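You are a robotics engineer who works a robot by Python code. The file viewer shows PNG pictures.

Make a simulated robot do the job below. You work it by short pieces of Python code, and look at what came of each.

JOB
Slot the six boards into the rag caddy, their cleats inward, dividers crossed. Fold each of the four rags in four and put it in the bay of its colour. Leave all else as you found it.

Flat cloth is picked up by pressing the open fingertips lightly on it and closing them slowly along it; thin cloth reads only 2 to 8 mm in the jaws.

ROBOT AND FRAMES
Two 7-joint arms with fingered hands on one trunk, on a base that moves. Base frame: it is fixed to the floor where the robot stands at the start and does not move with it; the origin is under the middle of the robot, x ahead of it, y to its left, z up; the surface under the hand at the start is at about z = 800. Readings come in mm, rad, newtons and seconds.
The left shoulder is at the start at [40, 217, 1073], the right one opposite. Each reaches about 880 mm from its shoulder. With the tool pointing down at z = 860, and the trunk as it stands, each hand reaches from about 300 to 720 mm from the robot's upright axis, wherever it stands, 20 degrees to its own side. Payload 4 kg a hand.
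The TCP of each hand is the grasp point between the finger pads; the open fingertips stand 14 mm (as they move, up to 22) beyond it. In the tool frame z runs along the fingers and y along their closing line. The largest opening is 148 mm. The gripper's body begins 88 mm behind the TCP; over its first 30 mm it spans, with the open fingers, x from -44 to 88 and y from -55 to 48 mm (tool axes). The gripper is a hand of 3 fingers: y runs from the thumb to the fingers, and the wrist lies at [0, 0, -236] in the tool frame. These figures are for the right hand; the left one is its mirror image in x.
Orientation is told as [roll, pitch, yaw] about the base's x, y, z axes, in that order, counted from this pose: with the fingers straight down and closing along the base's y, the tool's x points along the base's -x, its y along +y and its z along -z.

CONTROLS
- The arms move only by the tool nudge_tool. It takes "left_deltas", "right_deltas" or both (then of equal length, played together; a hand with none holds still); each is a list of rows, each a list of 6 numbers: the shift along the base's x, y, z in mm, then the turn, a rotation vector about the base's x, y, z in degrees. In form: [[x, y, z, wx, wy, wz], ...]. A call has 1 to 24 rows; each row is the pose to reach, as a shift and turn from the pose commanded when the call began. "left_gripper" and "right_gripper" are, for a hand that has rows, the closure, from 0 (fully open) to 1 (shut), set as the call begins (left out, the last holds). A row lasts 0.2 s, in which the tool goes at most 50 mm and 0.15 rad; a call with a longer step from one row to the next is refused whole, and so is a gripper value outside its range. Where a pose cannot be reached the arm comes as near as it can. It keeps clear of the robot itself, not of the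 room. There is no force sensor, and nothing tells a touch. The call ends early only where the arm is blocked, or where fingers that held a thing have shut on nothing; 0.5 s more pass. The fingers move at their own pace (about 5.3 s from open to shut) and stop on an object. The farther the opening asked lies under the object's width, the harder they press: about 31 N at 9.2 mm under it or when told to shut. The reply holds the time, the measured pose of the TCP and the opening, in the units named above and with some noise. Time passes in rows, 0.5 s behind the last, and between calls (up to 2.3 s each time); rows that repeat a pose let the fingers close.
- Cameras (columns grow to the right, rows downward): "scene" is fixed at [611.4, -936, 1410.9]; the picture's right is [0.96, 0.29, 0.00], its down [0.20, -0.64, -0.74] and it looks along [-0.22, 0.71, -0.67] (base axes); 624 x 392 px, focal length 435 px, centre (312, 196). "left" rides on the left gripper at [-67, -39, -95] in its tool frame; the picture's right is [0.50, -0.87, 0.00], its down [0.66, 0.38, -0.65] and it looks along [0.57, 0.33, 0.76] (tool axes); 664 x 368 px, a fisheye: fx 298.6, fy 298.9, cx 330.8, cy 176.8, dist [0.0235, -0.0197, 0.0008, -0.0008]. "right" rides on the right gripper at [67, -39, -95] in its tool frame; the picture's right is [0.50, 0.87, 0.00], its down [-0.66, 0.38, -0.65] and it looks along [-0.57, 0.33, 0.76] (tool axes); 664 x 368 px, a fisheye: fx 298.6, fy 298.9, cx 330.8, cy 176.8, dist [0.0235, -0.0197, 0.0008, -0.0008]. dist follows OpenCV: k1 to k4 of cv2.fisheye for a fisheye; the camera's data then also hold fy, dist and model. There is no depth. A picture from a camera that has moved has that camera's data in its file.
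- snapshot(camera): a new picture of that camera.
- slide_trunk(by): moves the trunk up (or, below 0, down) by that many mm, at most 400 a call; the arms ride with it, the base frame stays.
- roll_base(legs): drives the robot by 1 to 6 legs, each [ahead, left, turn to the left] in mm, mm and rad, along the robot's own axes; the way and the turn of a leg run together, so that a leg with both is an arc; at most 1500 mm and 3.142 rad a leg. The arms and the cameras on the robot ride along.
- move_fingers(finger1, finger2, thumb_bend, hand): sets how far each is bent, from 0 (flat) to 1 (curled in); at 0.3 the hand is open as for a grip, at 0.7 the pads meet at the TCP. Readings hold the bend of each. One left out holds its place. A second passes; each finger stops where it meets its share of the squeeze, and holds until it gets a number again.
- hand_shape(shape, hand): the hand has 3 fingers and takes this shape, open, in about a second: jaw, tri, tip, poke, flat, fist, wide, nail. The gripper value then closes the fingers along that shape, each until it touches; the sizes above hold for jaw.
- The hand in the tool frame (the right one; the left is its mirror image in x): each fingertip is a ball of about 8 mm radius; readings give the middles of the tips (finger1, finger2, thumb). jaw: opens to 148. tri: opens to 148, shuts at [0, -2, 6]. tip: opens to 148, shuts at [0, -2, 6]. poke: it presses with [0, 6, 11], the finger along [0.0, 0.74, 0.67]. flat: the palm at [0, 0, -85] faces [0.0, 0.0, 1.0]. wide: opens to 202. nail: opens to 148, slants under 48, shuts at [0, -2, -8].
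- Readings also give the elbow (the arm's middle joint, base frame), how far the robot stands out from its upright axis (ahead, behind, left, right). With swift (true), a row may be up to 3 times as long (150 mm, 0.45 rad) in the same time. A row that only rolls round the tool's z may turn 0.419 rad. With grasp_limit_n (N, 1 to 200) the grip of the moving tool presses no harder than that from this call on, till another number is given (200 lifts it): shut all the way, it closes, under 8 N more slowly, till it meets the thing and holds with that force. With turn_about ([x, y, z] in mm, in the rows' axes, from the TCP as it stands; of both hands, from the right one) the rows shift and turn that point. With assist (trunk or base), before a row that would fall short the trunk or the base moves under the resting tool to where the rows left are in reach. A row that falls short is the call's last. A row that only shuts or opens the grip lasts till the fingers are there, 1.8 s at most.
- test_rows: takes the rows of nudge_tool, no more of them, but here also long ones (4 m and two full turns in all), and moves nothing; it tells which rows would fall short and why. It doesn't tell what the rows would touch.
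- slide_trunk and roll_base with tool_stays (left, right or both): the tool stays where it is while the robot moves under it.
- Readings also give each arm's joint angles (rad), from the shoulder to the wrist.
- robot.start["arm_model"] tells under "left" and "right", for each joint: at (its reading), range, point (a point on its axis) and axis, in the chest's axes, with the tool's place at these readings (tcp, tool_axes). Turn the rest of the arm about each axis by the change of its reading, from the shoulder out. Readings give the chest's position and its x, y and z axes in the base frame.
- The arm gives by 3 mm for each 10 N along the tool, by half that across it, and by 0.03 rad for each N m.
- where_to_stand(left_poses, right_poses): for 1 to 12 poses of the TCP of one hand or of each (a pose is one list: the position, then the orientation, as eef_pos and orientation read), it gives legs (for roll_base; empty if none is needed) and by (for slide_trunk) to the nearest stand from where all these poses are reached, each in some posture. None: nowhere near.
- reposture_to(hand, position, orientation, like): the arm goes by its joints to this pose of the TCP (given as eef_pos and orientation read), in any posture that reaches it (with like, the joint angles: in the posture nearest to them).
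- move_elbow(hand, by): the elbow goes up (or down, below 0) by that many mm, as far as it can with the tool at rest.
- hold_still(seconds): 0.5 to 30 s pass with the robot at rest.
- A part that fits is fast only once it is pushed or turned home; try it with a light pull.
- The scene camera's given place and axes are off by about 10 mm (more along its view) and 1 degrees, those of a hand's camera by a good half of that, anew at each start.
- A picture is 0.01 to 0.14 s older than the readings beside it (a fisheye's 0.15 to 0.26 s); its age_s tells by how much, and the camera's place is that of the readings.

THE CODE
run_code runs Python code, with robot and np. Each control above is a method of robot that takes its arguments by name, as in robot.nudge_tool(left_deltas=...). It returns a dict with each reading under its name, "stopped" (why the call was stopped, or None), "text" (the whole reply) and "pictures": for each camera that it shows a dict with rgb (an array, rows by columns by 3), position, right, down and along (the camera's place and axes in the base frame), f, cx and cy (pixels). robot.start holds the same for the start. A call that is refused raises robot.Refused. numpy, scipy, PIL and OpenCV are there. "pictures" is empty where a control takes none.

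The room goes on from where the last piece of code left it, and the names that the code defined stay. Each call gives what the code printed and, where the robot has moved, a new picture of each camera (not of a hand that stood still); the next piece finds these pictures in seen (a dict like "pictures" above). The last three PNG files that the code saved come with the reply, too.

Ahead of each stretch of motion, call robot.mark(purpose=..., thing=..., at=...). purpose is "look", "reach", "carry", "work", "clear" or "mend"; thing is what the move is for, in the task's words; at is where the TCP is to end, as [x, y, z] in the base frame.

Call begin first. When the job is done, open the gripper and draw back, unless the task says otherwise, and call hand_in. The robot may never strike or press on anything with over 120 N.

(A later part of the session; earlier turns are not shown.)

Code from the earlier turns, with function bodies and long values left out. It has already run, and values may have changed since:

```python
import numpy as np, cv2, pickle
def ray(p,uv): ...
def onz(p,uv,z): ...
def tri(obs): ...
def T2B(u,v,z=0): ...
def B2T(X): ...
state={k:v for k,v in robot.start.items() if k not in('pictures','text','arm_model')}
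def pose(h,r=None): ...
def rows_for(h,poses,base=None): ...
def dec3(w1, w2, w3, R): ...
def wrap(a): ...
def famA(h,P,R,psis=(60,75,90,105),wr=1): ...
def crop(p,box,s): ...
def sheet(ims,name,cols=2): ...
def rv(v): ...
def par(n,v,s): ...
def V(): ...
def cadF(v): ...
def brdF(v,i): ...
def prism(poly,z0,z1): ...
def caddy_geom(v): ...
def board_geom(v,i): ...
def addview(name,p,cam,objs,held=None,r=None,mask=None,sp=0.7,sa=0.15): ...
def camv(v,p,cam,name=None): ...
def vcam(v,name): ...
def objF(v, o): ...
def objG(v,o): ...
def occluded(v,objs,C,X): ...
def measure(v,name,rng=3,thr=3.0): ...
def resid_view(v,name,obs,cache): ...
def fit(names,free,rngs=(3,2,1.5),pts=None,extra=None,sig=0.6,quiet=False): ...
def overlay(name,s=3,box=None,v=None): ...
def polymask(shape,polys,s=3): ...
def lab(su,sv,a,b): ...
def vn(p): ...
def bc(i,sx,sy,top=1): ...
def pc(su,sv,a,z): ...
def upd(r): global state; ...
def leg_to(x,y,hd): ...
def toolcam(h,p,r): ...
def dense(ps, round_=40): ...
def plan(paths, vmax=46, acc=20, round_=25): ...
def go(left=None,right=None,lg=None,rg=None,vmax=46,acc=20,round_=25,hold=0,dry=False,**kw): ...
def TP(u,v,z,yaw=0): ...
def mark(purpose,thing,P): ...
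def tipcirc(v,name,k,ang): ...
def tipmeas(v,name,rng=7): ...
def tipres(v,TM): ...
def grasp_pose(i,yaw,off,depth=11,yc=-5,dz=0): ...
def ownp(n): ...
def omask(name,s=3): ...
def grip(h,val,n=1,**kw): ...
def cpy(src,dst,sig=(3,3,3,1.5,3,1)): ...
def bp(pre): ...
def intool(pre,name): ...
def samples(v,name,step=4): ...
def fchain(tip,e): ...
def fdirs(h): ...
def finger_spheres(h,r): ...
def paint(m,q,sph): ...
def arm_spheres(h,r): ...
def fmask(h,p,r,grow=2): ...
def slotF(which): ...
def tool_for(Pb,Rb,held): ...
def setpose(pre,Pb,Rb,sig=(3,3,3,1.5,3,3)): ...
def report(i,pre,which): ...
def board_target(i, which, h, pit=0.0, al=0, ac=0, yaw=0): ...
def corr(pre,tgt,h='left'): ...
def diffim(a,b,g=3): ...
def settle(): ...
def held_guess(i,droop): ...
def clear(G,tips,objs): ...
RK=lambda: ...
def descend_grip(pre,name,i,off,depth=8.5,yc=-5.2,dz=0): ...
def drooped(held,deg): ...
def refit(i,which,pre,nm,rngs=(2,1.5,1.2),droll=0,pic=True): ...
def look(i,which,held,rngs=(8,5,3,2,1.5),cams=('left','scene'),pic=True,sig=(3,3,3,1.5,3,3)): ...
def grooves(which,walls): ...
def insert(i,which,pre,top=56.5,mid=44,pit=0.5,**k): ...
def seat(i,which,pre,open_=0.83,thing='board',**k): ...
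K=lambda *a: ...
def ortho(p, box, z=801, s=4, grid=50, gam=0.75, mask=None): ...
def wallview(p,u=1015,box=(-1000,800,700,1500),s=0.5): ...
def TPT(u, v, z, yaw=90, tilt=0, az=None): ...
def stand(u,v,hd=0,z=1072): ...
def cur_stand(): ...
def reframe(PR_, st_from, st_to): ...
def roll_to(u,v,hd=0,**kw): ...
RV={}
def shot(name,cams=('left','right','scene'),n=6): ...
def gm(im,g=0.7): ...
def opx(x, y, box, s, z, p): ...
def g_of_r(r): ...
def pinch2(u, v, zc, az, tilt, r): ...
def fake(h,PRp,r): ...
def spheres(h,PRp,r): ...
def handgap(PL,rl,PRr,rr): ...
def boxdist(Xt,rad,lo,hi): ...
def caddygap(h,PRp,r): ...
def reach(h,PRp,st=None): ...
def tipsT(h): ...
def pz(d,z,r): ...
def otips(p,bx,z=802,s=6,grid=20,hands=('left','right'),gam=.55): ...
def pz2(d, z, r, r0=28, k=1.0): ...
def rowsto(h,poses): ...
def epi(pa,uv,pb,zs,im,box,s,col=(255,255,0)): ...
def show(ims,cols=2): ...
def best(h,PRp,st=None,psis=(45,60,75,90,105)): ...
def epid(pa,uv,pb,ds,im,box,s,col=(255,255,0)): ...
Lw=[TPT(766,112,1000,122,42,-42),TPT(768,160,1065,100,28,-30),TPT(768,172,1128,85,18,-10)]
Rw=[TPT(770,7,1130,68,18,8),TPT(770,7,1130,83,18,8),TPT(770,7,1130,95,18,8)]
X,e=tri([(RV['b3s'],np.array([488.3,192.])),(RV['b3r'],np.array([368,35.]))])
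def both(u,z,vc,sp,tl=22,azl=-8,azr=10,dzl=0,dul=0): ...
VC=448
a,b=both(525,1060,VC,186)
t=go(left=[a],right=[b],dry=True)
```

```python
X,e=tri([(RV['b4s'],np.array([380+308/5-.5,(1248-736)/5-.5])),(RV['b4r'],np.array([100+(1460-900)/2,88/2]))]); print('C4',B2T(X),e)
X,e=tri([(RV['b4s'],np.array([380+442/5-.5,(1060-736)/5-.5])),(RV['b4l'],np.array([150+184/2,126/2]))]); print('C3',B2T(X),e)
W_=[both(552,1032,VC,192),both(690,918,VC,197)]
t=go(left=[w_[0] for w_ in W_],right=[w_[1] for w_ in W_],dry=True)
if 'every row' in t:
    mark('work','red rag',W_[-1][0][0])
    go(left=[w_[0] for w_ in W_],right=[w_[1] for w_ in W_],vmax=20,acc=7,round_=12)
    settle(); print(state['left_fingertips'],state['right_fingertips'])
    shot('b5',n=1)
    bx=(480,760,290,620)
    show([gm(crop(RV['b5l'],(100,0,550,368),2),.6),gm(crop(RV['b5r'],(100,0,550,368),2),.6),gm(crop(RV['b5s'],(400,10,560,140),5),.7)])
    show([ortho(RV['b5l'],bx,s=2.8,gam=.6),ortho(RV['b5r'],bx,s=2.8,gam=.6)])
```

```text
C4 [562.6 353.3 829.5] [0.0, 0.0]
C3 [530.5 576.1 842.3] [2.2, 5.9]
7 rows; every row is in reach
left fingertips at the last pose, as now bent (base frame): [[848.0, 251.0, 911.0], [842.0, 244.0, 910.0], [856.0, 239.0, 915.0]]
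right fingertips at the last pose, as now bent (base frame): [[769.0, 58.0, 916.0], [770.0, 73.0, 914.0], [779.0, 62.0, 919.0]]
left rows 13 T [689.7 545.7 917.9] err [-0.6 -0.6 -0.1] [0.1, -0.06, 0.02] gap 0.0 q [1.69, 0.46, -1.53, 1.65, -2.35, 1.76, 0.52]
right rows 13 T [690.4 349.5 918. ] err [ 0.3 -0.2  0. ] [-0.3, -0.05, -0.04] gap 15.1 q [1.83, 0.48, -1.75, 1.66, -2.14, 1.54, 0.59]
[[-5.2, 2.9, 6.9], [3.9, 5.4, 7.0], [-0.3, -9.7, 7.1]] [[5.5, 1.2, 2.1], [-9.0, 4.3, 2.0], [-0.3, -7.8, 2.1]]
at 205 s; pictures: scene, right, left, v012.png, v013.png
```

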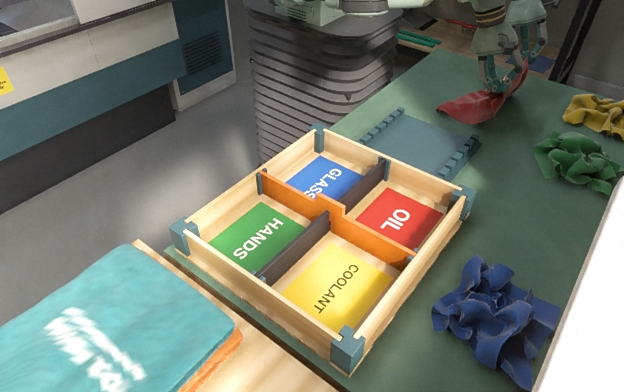

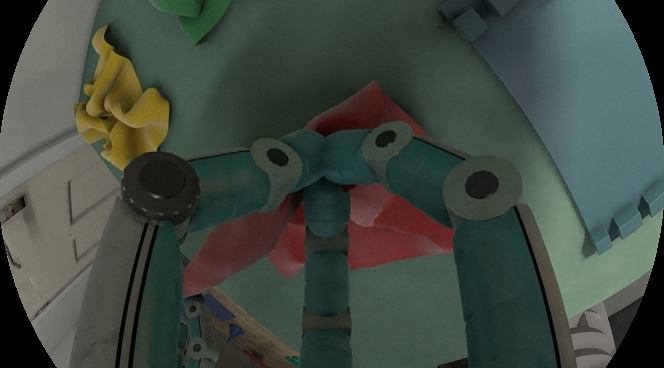

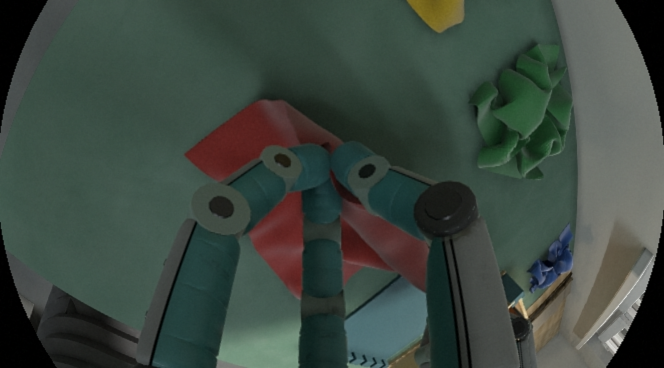

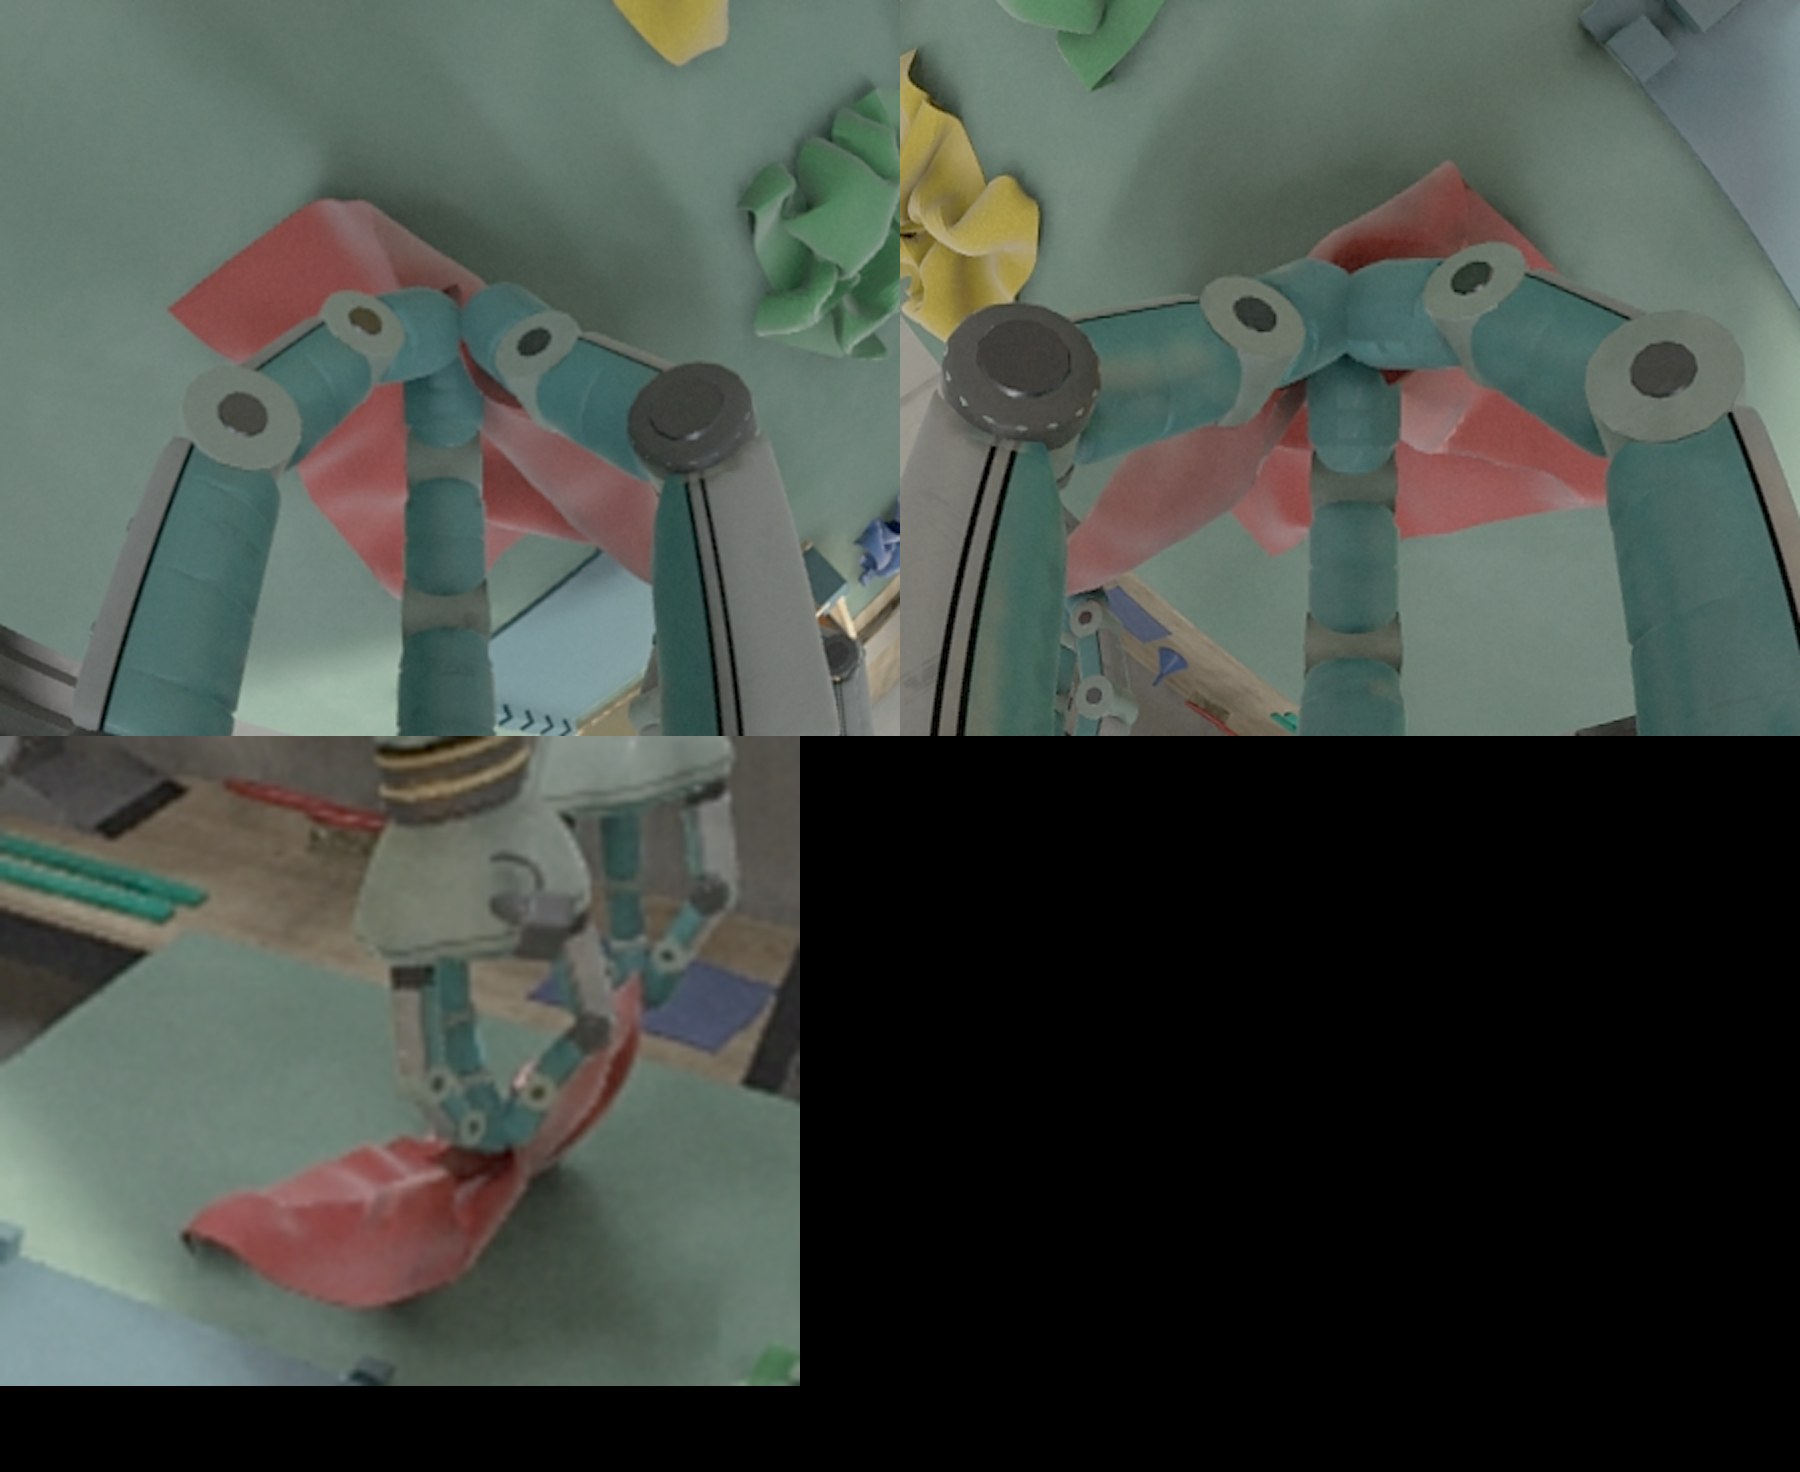

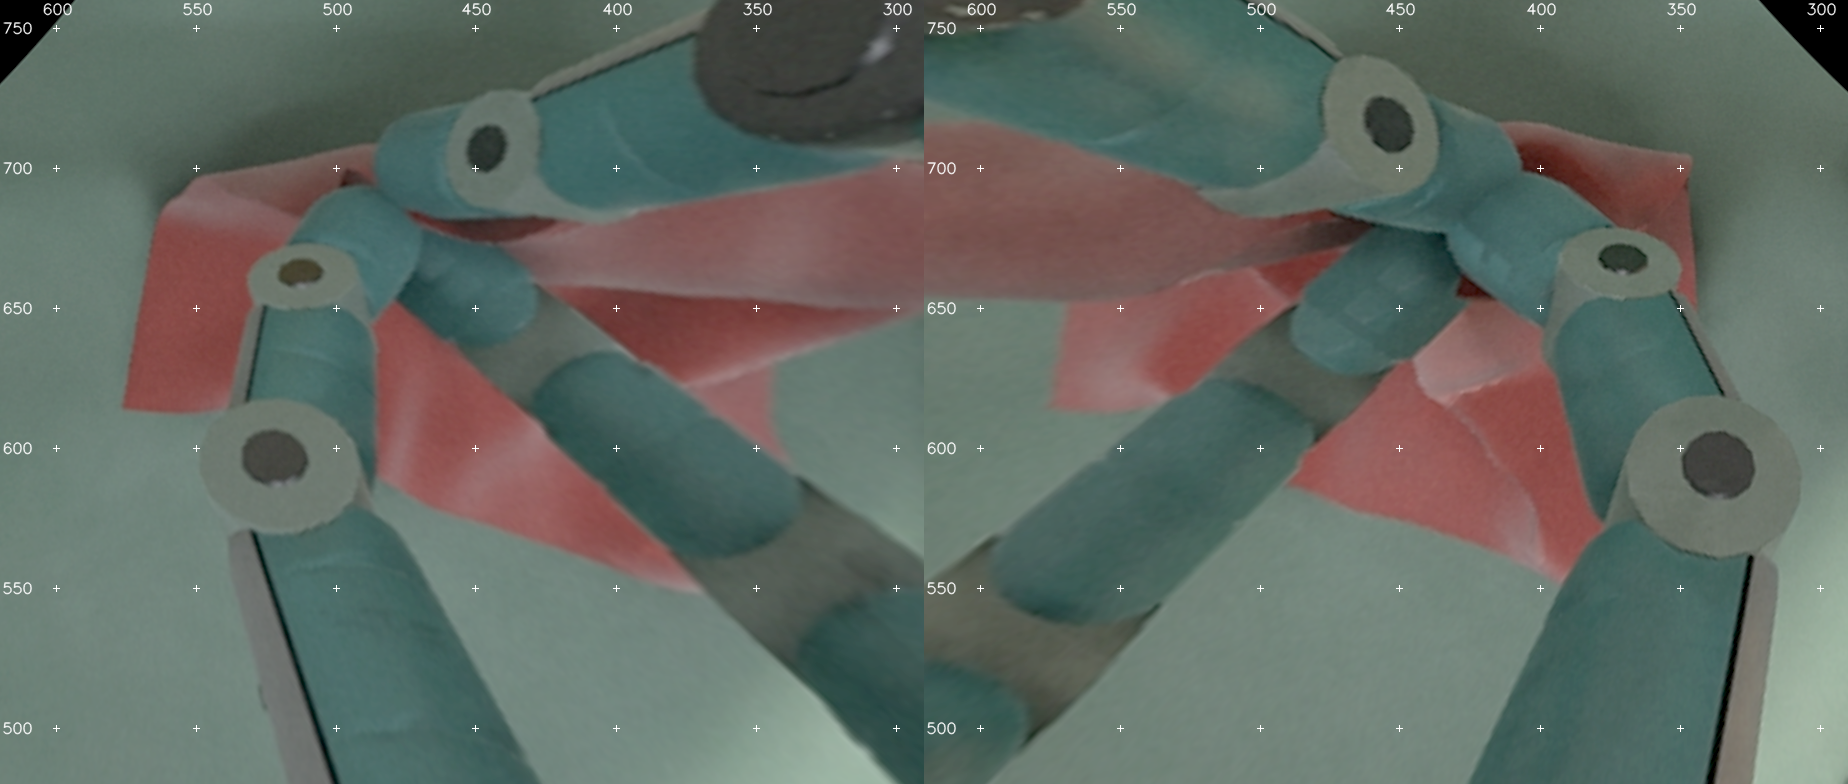

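```python
W_=[both(610,912,VC,197),both(545,878,VC,197)]
t=go(left=[w_[0] for w_ in W_],right=[w_[1] for w_ in W_],dry=True)
if 'every row' in t:
    mark('work','red rag',W_[-1][0][0])
    go(left=[w_[0] for w_ in W_],right=[w_[1] for w_ in W_],vmax=20,acc=7,round_=20)
    settle(); print(state['left_fingertips'],state['right_fingertips'])
    shot('b6',n=2)
    bx=(480,760,290,620)
    show([gm(crop(RV['b6l'],(170,0,470,300),3),.6),gm(crop(RV['b6r'],(130,0,430,330),3),.6),gm(crop(RV['b6s'],(410,30,530,140),7),.7)])
```

```text
5 rows; every row is in reach
left fingertips at the last pose, as now bent (base frame): [[714.0, 305.0, 871.0], [707.0, 299.0, 870.0], [721.0, 294.0, 876.0]]
right fingertips at the last pose, as now bent (base frame): [[635.0, 112.0, 877.0], [636.0, 128.0, 875.0], [645.0, 116.0, 879.0]]
left rows 10 T [544.5 546.6 878.4] err [-0.4  0.3  0.4] [-0.13, 0.34, 0.02] gap 0.0 q [1.64, 0.56, -1.55, 2.24, -2.48, 1.9, 0.93]
right rows 10 T [545.5 349.5 878. ] err [ 0.4 -0.2  0. ] [0.22, -0.05, -0.16] gap 15.1 q [1.8, 0.59, -1.76, 2.26, -2.34, 1.65, 1.04]
[[-5.2, 2.9, 6.9], [3.9, 5.4, 7.0], [-0.3, -9.7, 7.1]] [[5.5, 1.2, 2.1], [-9.0, 4.3, 2.0], [-0.3, -7.8, 2.1]]
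scaled 0.96
at 210 s; pictures: scene, right, left, v014.png
```

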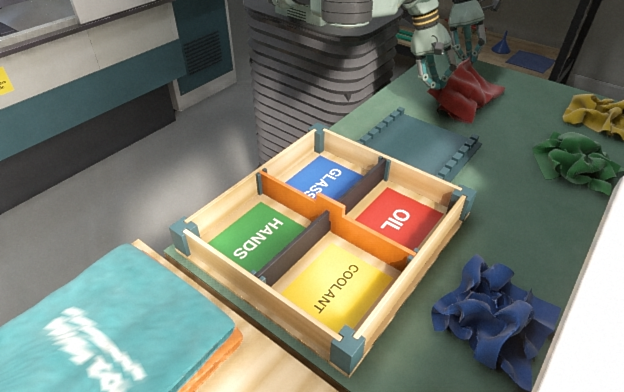

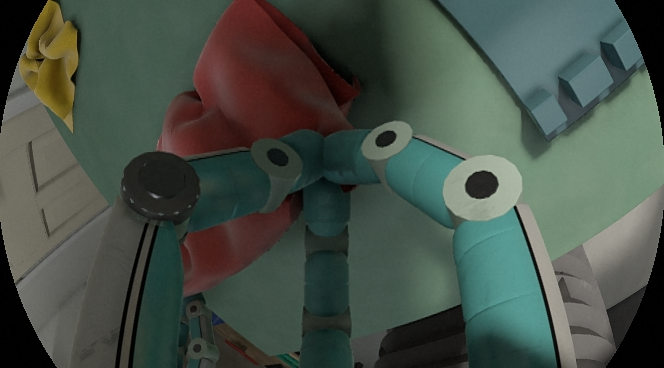

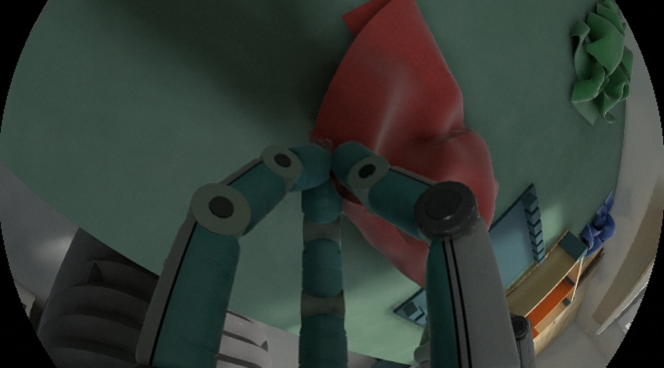

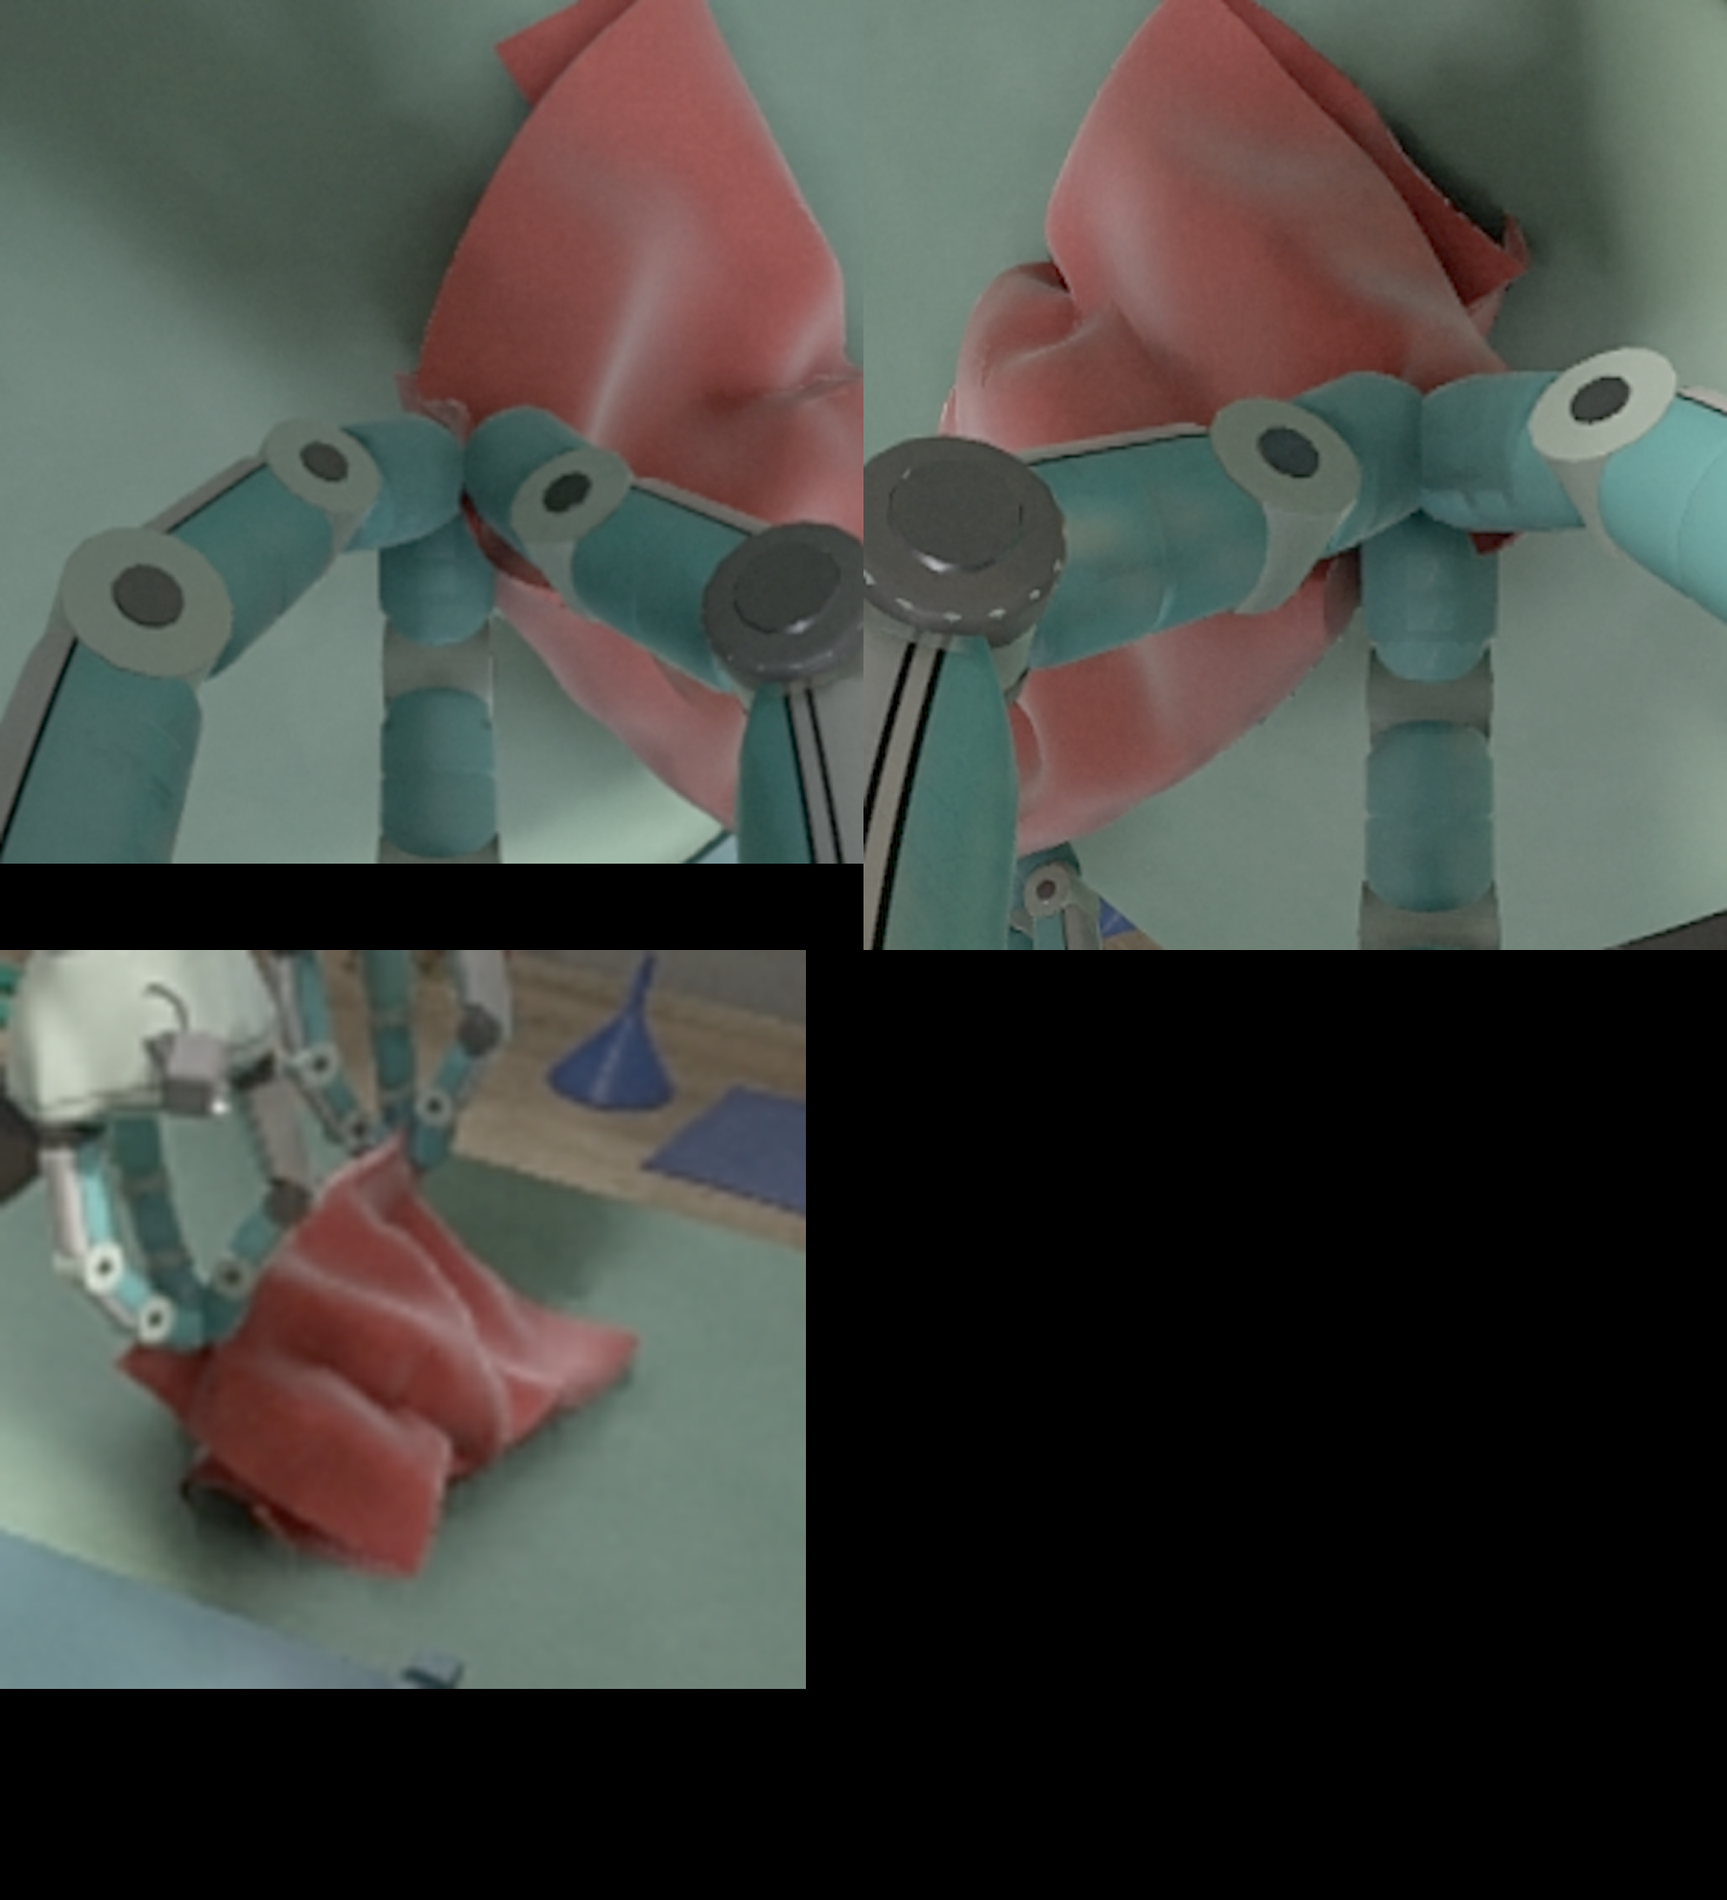

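```python
p=RV['b6l']; pinL=tipsT('left').mean(0); print(pinL)
for d in range(120,200,10):
    X=B2T(p['position']+ray(p,np.array([[309,129.5]]))[0]*d); print(d,X,X-pinL)
bx=(490,740,290,620)
show([gm(crop(p,(270,100,390,220),8),.5),gm(crop(RV['b6s'],(440,45,490,95),18),.7),ortho(RV['b6l'],bx,s=2.8,gam=.6),ortho(RV['b6r'],bx,s=2.8,gam=.6)])
```

```text
[547.7 546.7 872.2]
120 [555.2 566.7 870.6] [ 7.5 20.  -1.5]
130 [554.7 562.5 861.6] [  7.   15.8 -10.6]
140 [554.2 558.2 852.6] [  6.5  11.6 -19.6]
150 [553.7 554.  843.5] [  6.    7.3 -28.7]
160 [553.2 549.8 834.5] [  5.5   3.1 -37.7]
170 [552.7 545.5 825.4] [  5.   -1.1 -46.8]
180 [552.2 541.3 816.4] [  4.5  -5.4 -55.8]
190 [551.7 537.1 807.3] [  4.   -9.6 -64.8]
scaled 0.99
at 210 s; pictures: v015.png
```

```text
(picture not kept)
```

```python
Lw=[TPT(488,546,868,82,10),TPT(490,546,856,82,10),TPT(540,546,820,82,8)]
Rw=[TPT(505,350,868,100,15),TPT(505,350,862,100,15),TPT(520,350,840,100,18)]
t=go(left=Lw,right=Rw,dry=True)
if 'every row' in t:
    mark('mend','red rag',Lw[-1][0])
    go(left=Lw,right=Rw,vmax=16,acc=6,round_=6)
    settle()
    shot('b7',n=2)
    bx=(440,700,400,620)
    show([gm(crop(RV['b7l'],(170,0,470,300),3),.6),otips(RV['b7l'],bx,s=3.5,grid=50)])
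```

```text
5 rows; every row is in reach
left fingertips at the last pose, as now bent (base frame): [[708.0, 308.0, 813.0], [701.0, 301.0, 813.0], [716.0, 296.0, 815.0]]
right fingertips at the last pose, as now bent (base frame): [[612.0, 122.0, 839.0], [612.0, 138.0, 837.0], [621.0, 127.0, 841.0]]
left rows 11 T [539.6 546.4 822.2] err [-0.2  0.5  2.2] [-0.1, -0.17, -0.15] gap 0.0 q [1.54, 0.52, -1.58, 2.06, -2.34, 1.87, 0.8]
right rows 11 T [519.6 350.3 840.4] err [-0.3  0.5  0.4] [-0.07, 0.2, 0.13] gap 15.1 q [1.75, 0.57, -1.8, 2.29, -2.36, 1.64, 1.1]
at 214 s; pictures: scene, right, left, v016.png
```

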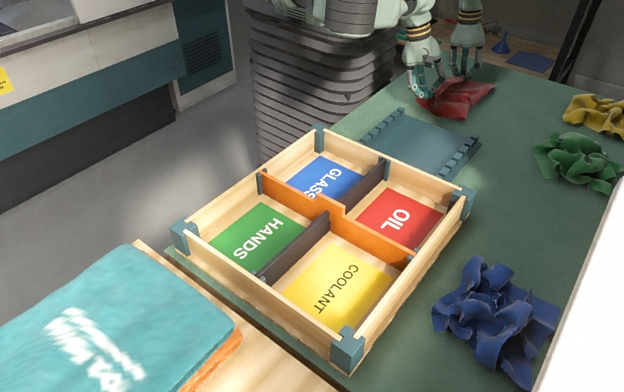

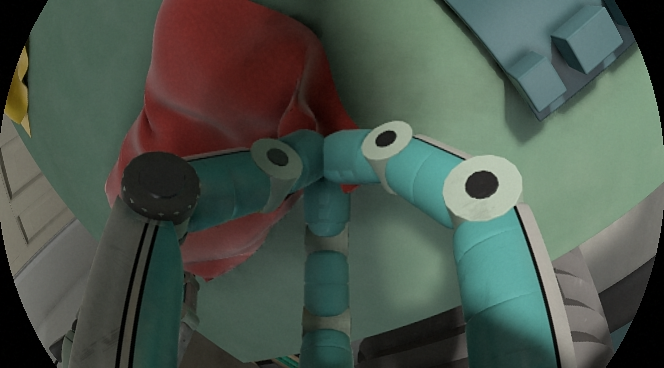

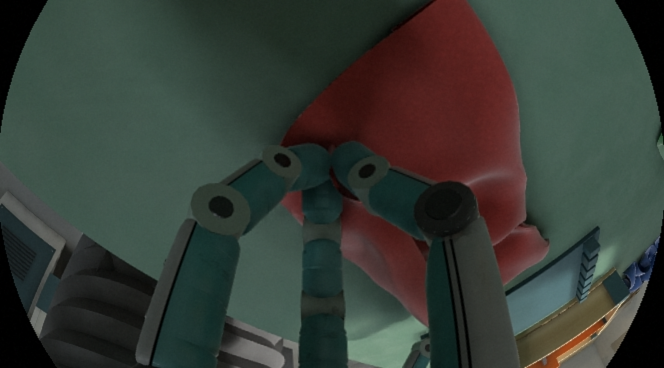

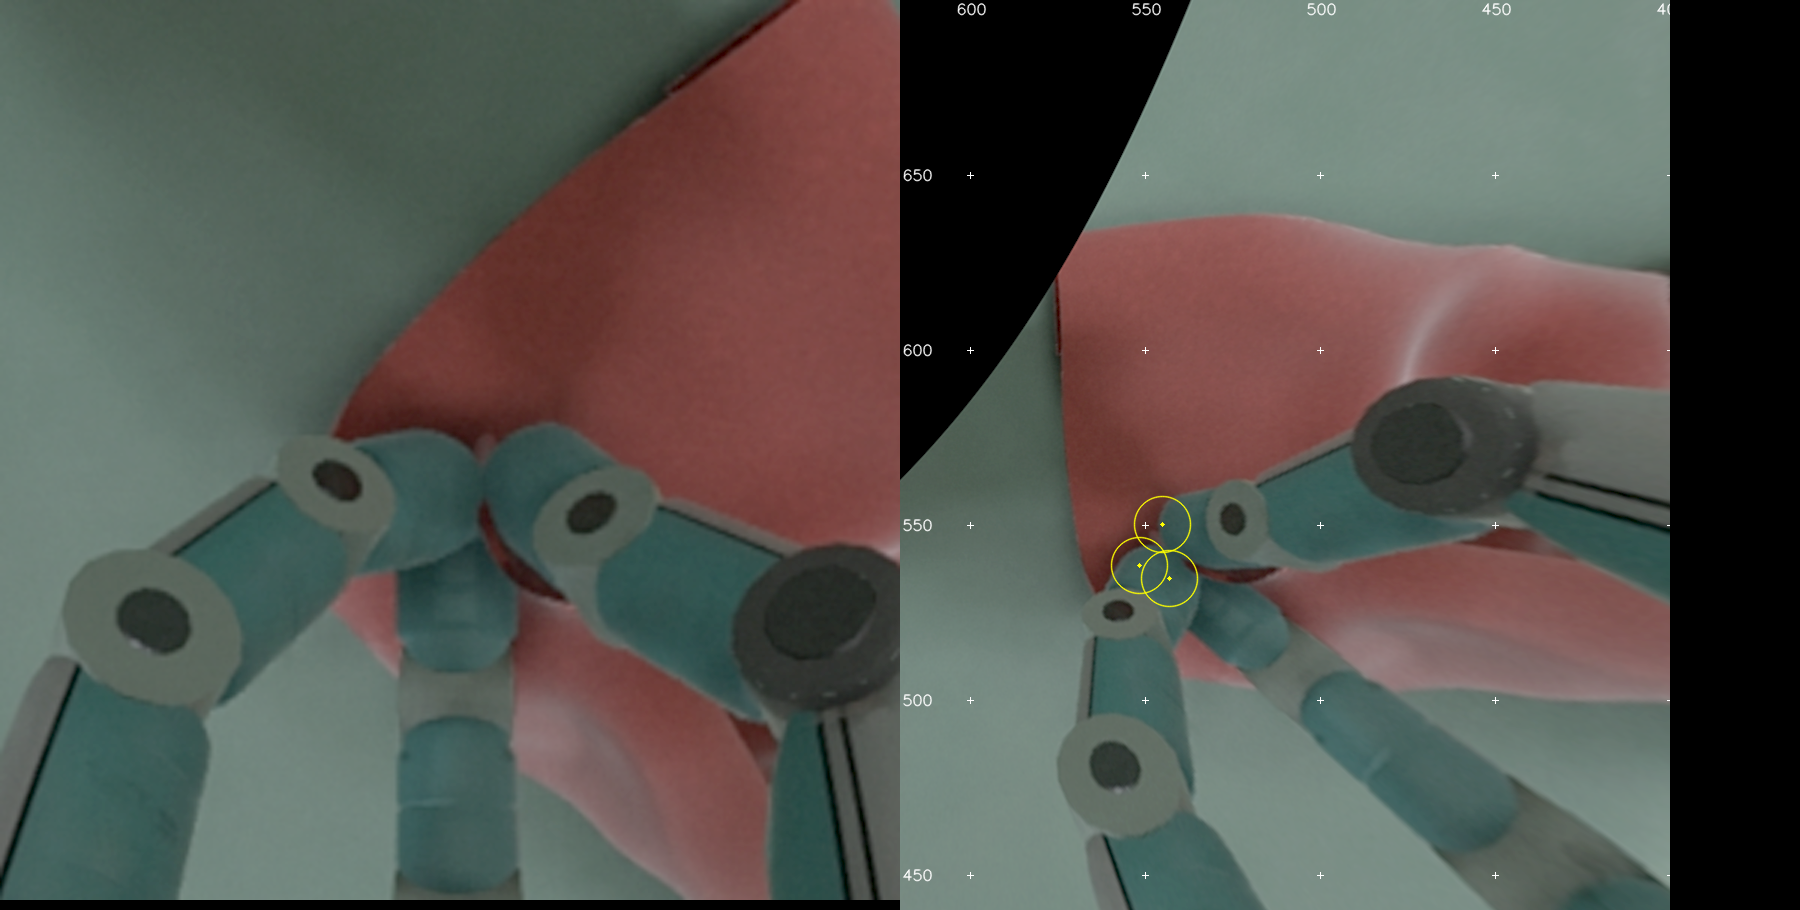

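```python
P_,R_=pose('left')
tg=TPT(522,560,862,85,6)
mark('mend','red rag',tg[0])
ps=[(P_,R_),(P_+[0,0,1],R_),(P_+[0,0,3],R_),(P_+[0,0,7],R_)]+plan({'left':[(P_+[0,0,7],R_),(P_+[0,0,25],R_),tg]},vmax=14,acc=6,round_=8)['left']
r=upd(robot.nudge_tool(left_deltas=rows_for('left',ps),left_gripper=g_of_r(28)))
settle(); print(state['left_fingertips'],state['left_finger_gap'])
shot('b8',n=4)
bx=(440,700,400,620)
show([gm(crop(RV['b8l'],(170,0,470,300),3),.6),otips(RV['b8l'],bx,s=3.5,grid=50)])
```

```text
[[-24.3, 15.2, 5.9], [24.4, 13.0, 4.9], [0.0, -27.9, 6.1]] 42.0
at 220 s; pictures: scene, left, v017.png
```

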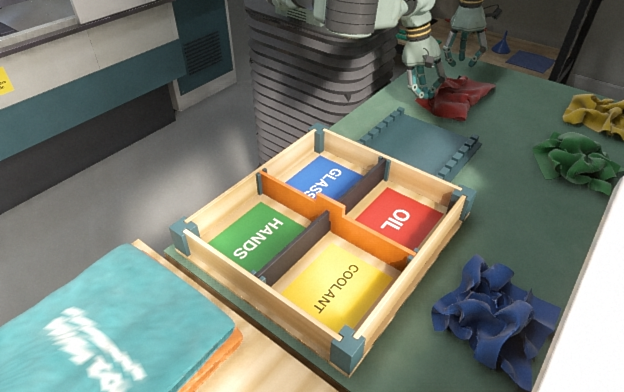

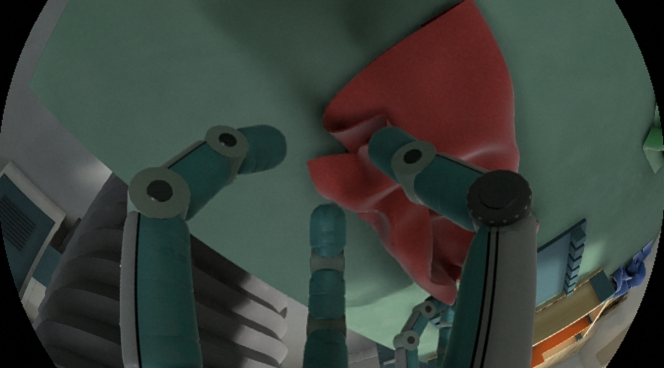

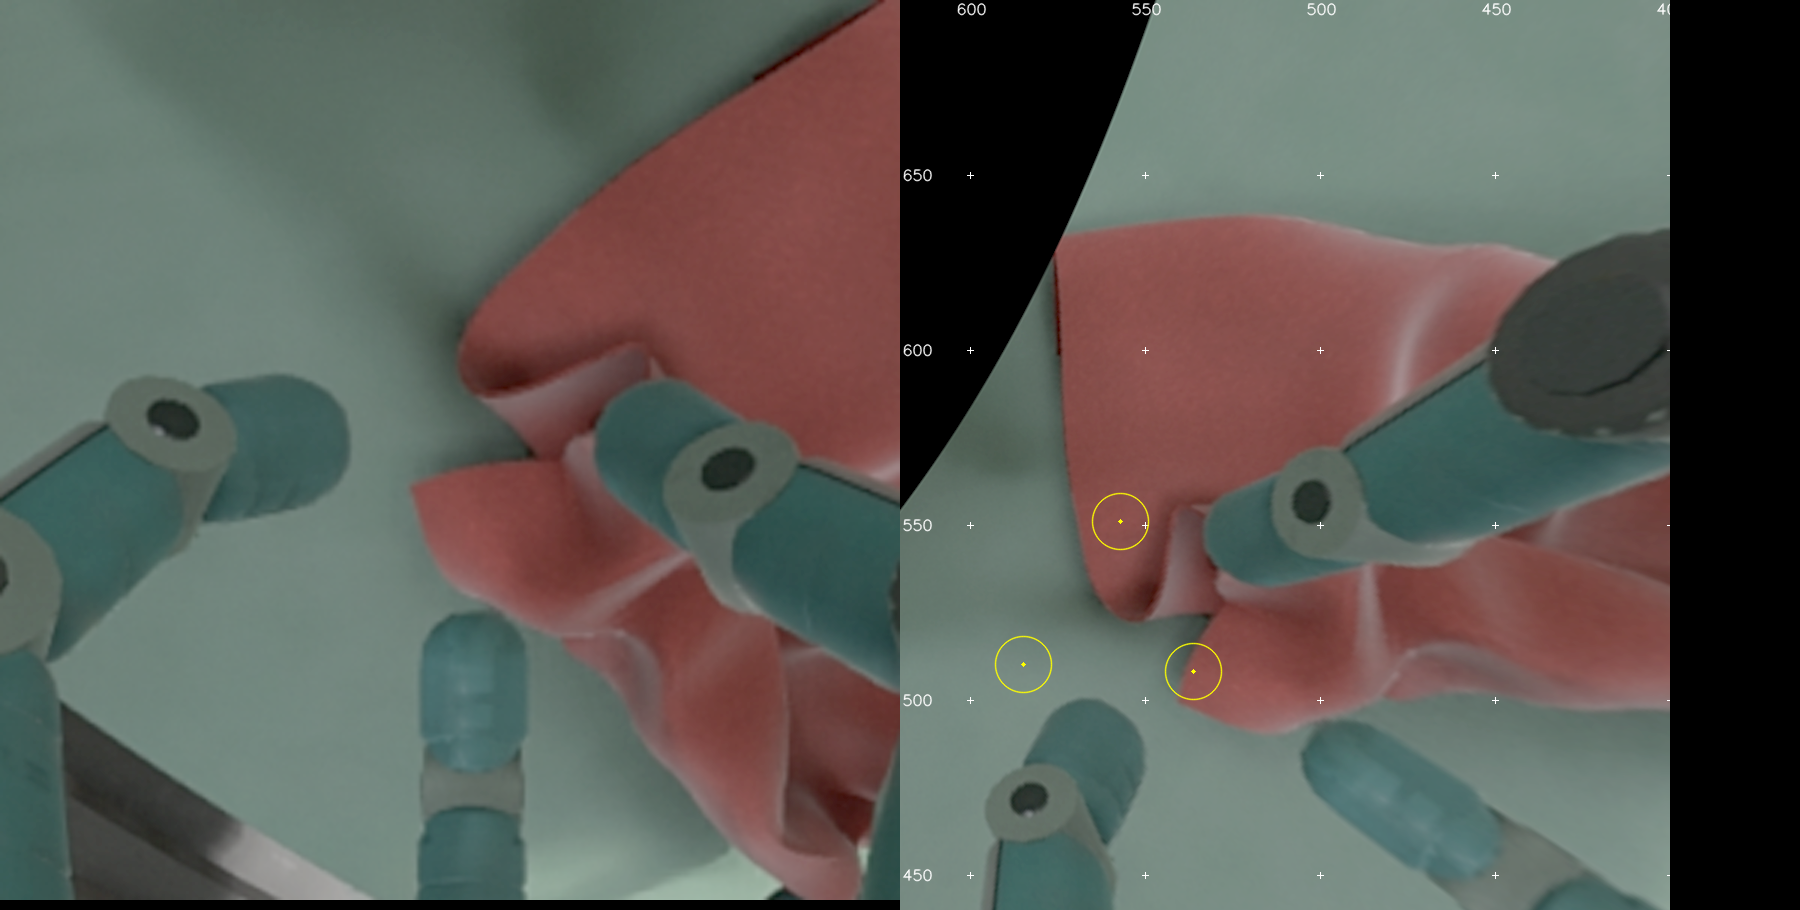

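```python
tg=TPT(507,524,814.5,70,0)
way=[TPT(508,526,836,72,1),tg]
t=go(left=way,dry=True)
if 'every row' in t:
    mark('mend','red rag',tg[0])
    go(left=way,lg=g_of_r(20),vmax=18,acc=7,round_=10)
    print(tipsT('left'),state['left_fingertips'],state['left_finger_gap'])
    shot('b9',cams=('left',),n=2)
    grip('left',1.0)
    print(state['left_bend'])
    shot('c1',cams=('left',),n=2)
    show([gm(crop(RV['b9l'],(200,40,460,280),3),.55),gm(crop(RV['c1l'],(200,40,460,280),3),.55)])
```

```text
4 rows; every row is in reach
left fingertips at the last pose, as now bent (base frame): [[673.0, 321.0, 808.0], [640.0, 285.0, 809.0], [688.0, 275.0, 808.0]]
left rows 8 T [507.4 524.  816. ] err [ 0.4 -0.2  1.5] [-0.11, -0.29, 0.05] gap 24.0 q [1.54, 0.45, -1.6, 2.02, -2.22, 1.88, 0.62]
[[503.8 543.2 809.9]
 [491.9 511.3 810.2]
 [526.5 516.8 810.9]] [[-16.8, 10.0, 6.1], [17.2, 10.3, 5.7], [0.2, -20.4, 5.2]] 24.0
gap 8.6 [[-3.7, 1.4, 3.0], [5.0, 0.1, 2.9], [-0.3, -8.0, 2.0]] [506.4 523.7 814.4]
[0.72, 0.72, 0.67]
at 224 s; pictures: scene, left, v018.png
```

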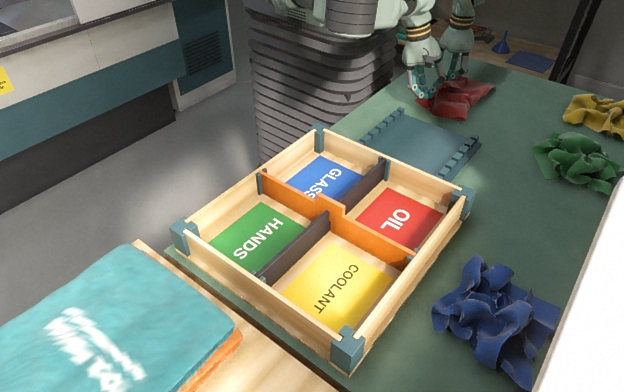

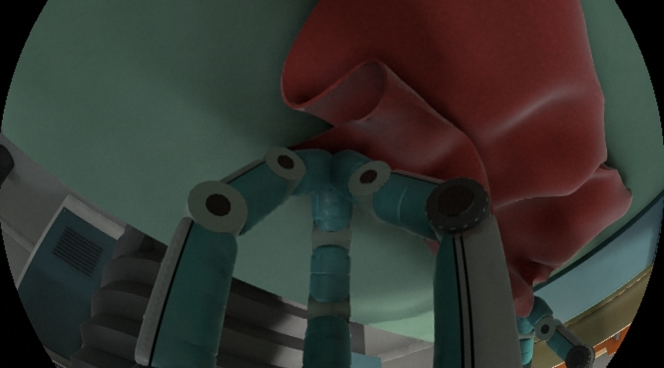

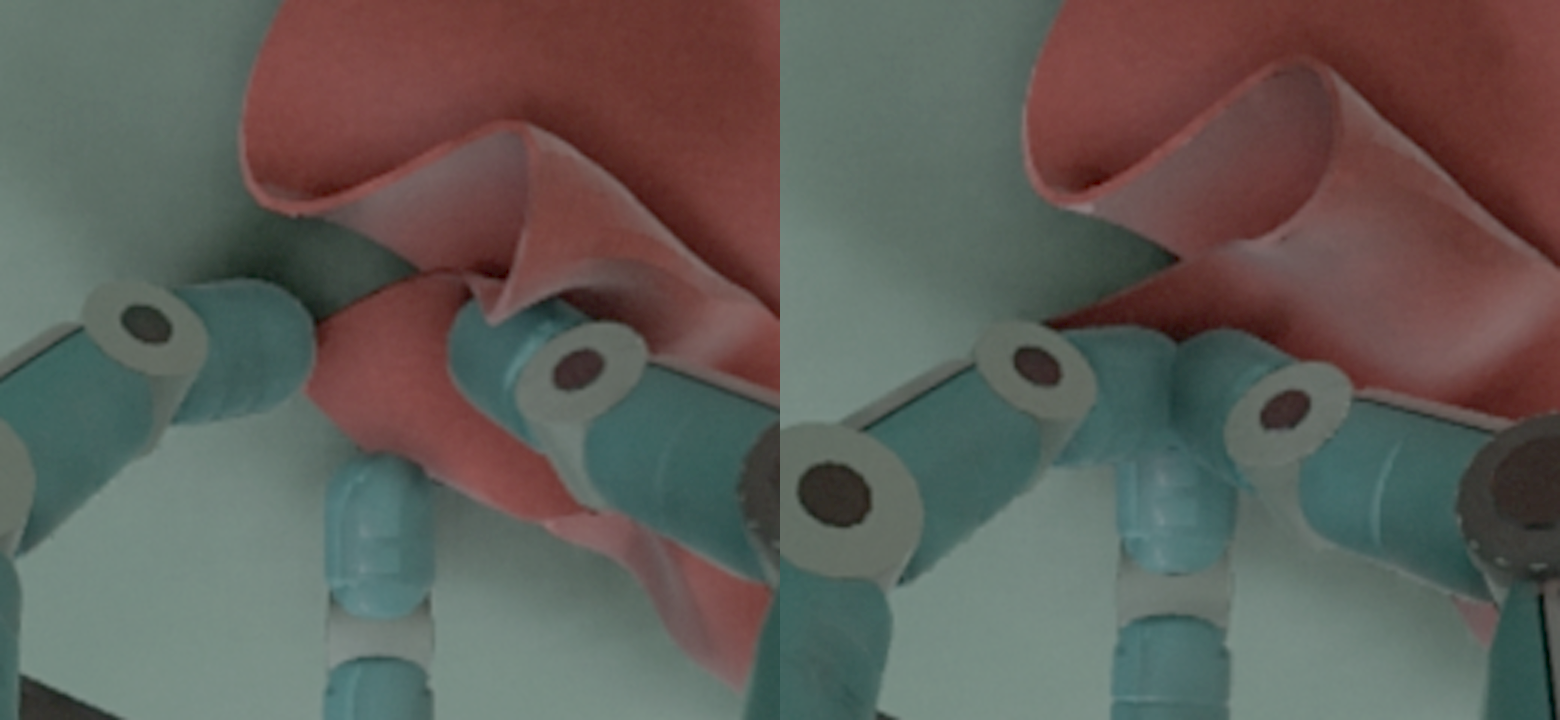

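```python
a=TPT(505,550,875,84,8); b=TPT(512,348,885,100,18)
mark('carry','red rag',a[0])
go(left=[a],right=[b],vmax=16,acc=6)
print(state['left_fingertips'])
shot('c2',n=1)
show([gm(crop(RV['c2l'],(170,0,470,300),3),.6),gm(crop(RV['c2s'],(400,30,520,140),7),.7)])
```

```text
STOPPED stopped in row 6 (left hand): the held thing left the tool; the commanded pose is now the measured one
time: 225.9
left_eef_pos: [674.0, 312.8, 860.1]
left_orientation: [-0.108, -0.003, 1.021]
left_finger_gap: 0.0
left_shape: jaw
left_bend: [0.7, 0.7, 0.7]
left_fingertips: [[-6.6, 2.5, 6.8], [6.1, 3.1, 6.8], [0.2, -8.1, 6.1]]
left_joint angles: [1.613, 0.524, -1.529, 2.145, -2.251, 1.944, 0.824]
left_elbow: [738.0, 592.0, 1086.0]
right_eef_pos: [607.5, 128.9, 874.4]
right_orientation: [-0.318, -0.004, 1.36]
right_finger_gap: 15.1
right_shape: jaw
right_bend: [0.73, 0.71, 0.67]
right_fingertips: [[5.5, 1.2, 2.1], [-9.0, 4.3, 2.0], [-0.3, -7.8, 2.1]]
right_joint angles: [1.815, 0.586, -1.751, 2.316, -2.281, 1.672, 1.077]
right_elbow: [433.0, -112.0, 1143.0]
left joints allow a turn about the tool's z of: [4.014, -2.618]
right joints allow a turn about the tool's z of: [2.443, -4.538]
trunk travel left (down, up): [-241.0, 265.0]
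robot x, y, heading: [255.3, 386.0, -0.39]
stands out: [480.0, 280.0, 430.0, 460.0]
chest position: [258.8, 383.3, 1070.3]
chest axes: [[0.9268, -0.3755, -0.0044], [0.3755, 0.9268, 0.0002], [0.004, -0.0019, 1.0]]
stopped in row 6 (left hand): the held thing left the tool; the commanded pose is now the measured one
left rows 8 T [506.3 543.8 860.1] err [ -1.1  -6.2 -14.9] [1.05, 1.49, -3.35] gap 0.0 q [1.61, 0.52, -1.53, 2.14, -2.25, 1.94, 0.82]
right rows 8 T [514.1 348.4 874.4] err [  2.1  -0.4 -10.6] [0.18, -0.26, 0.07] gap 15.1 q [1.82, 0.59, -1.75, 2.32, -2.28, 1.67, 1.08]
[[-6.6, 2.5, 6.8], [6.1, 3.1, 6.8], [0.2, -8.1, 6.1]]
at 226 s; pictures: scene, right, left, v019.png
```

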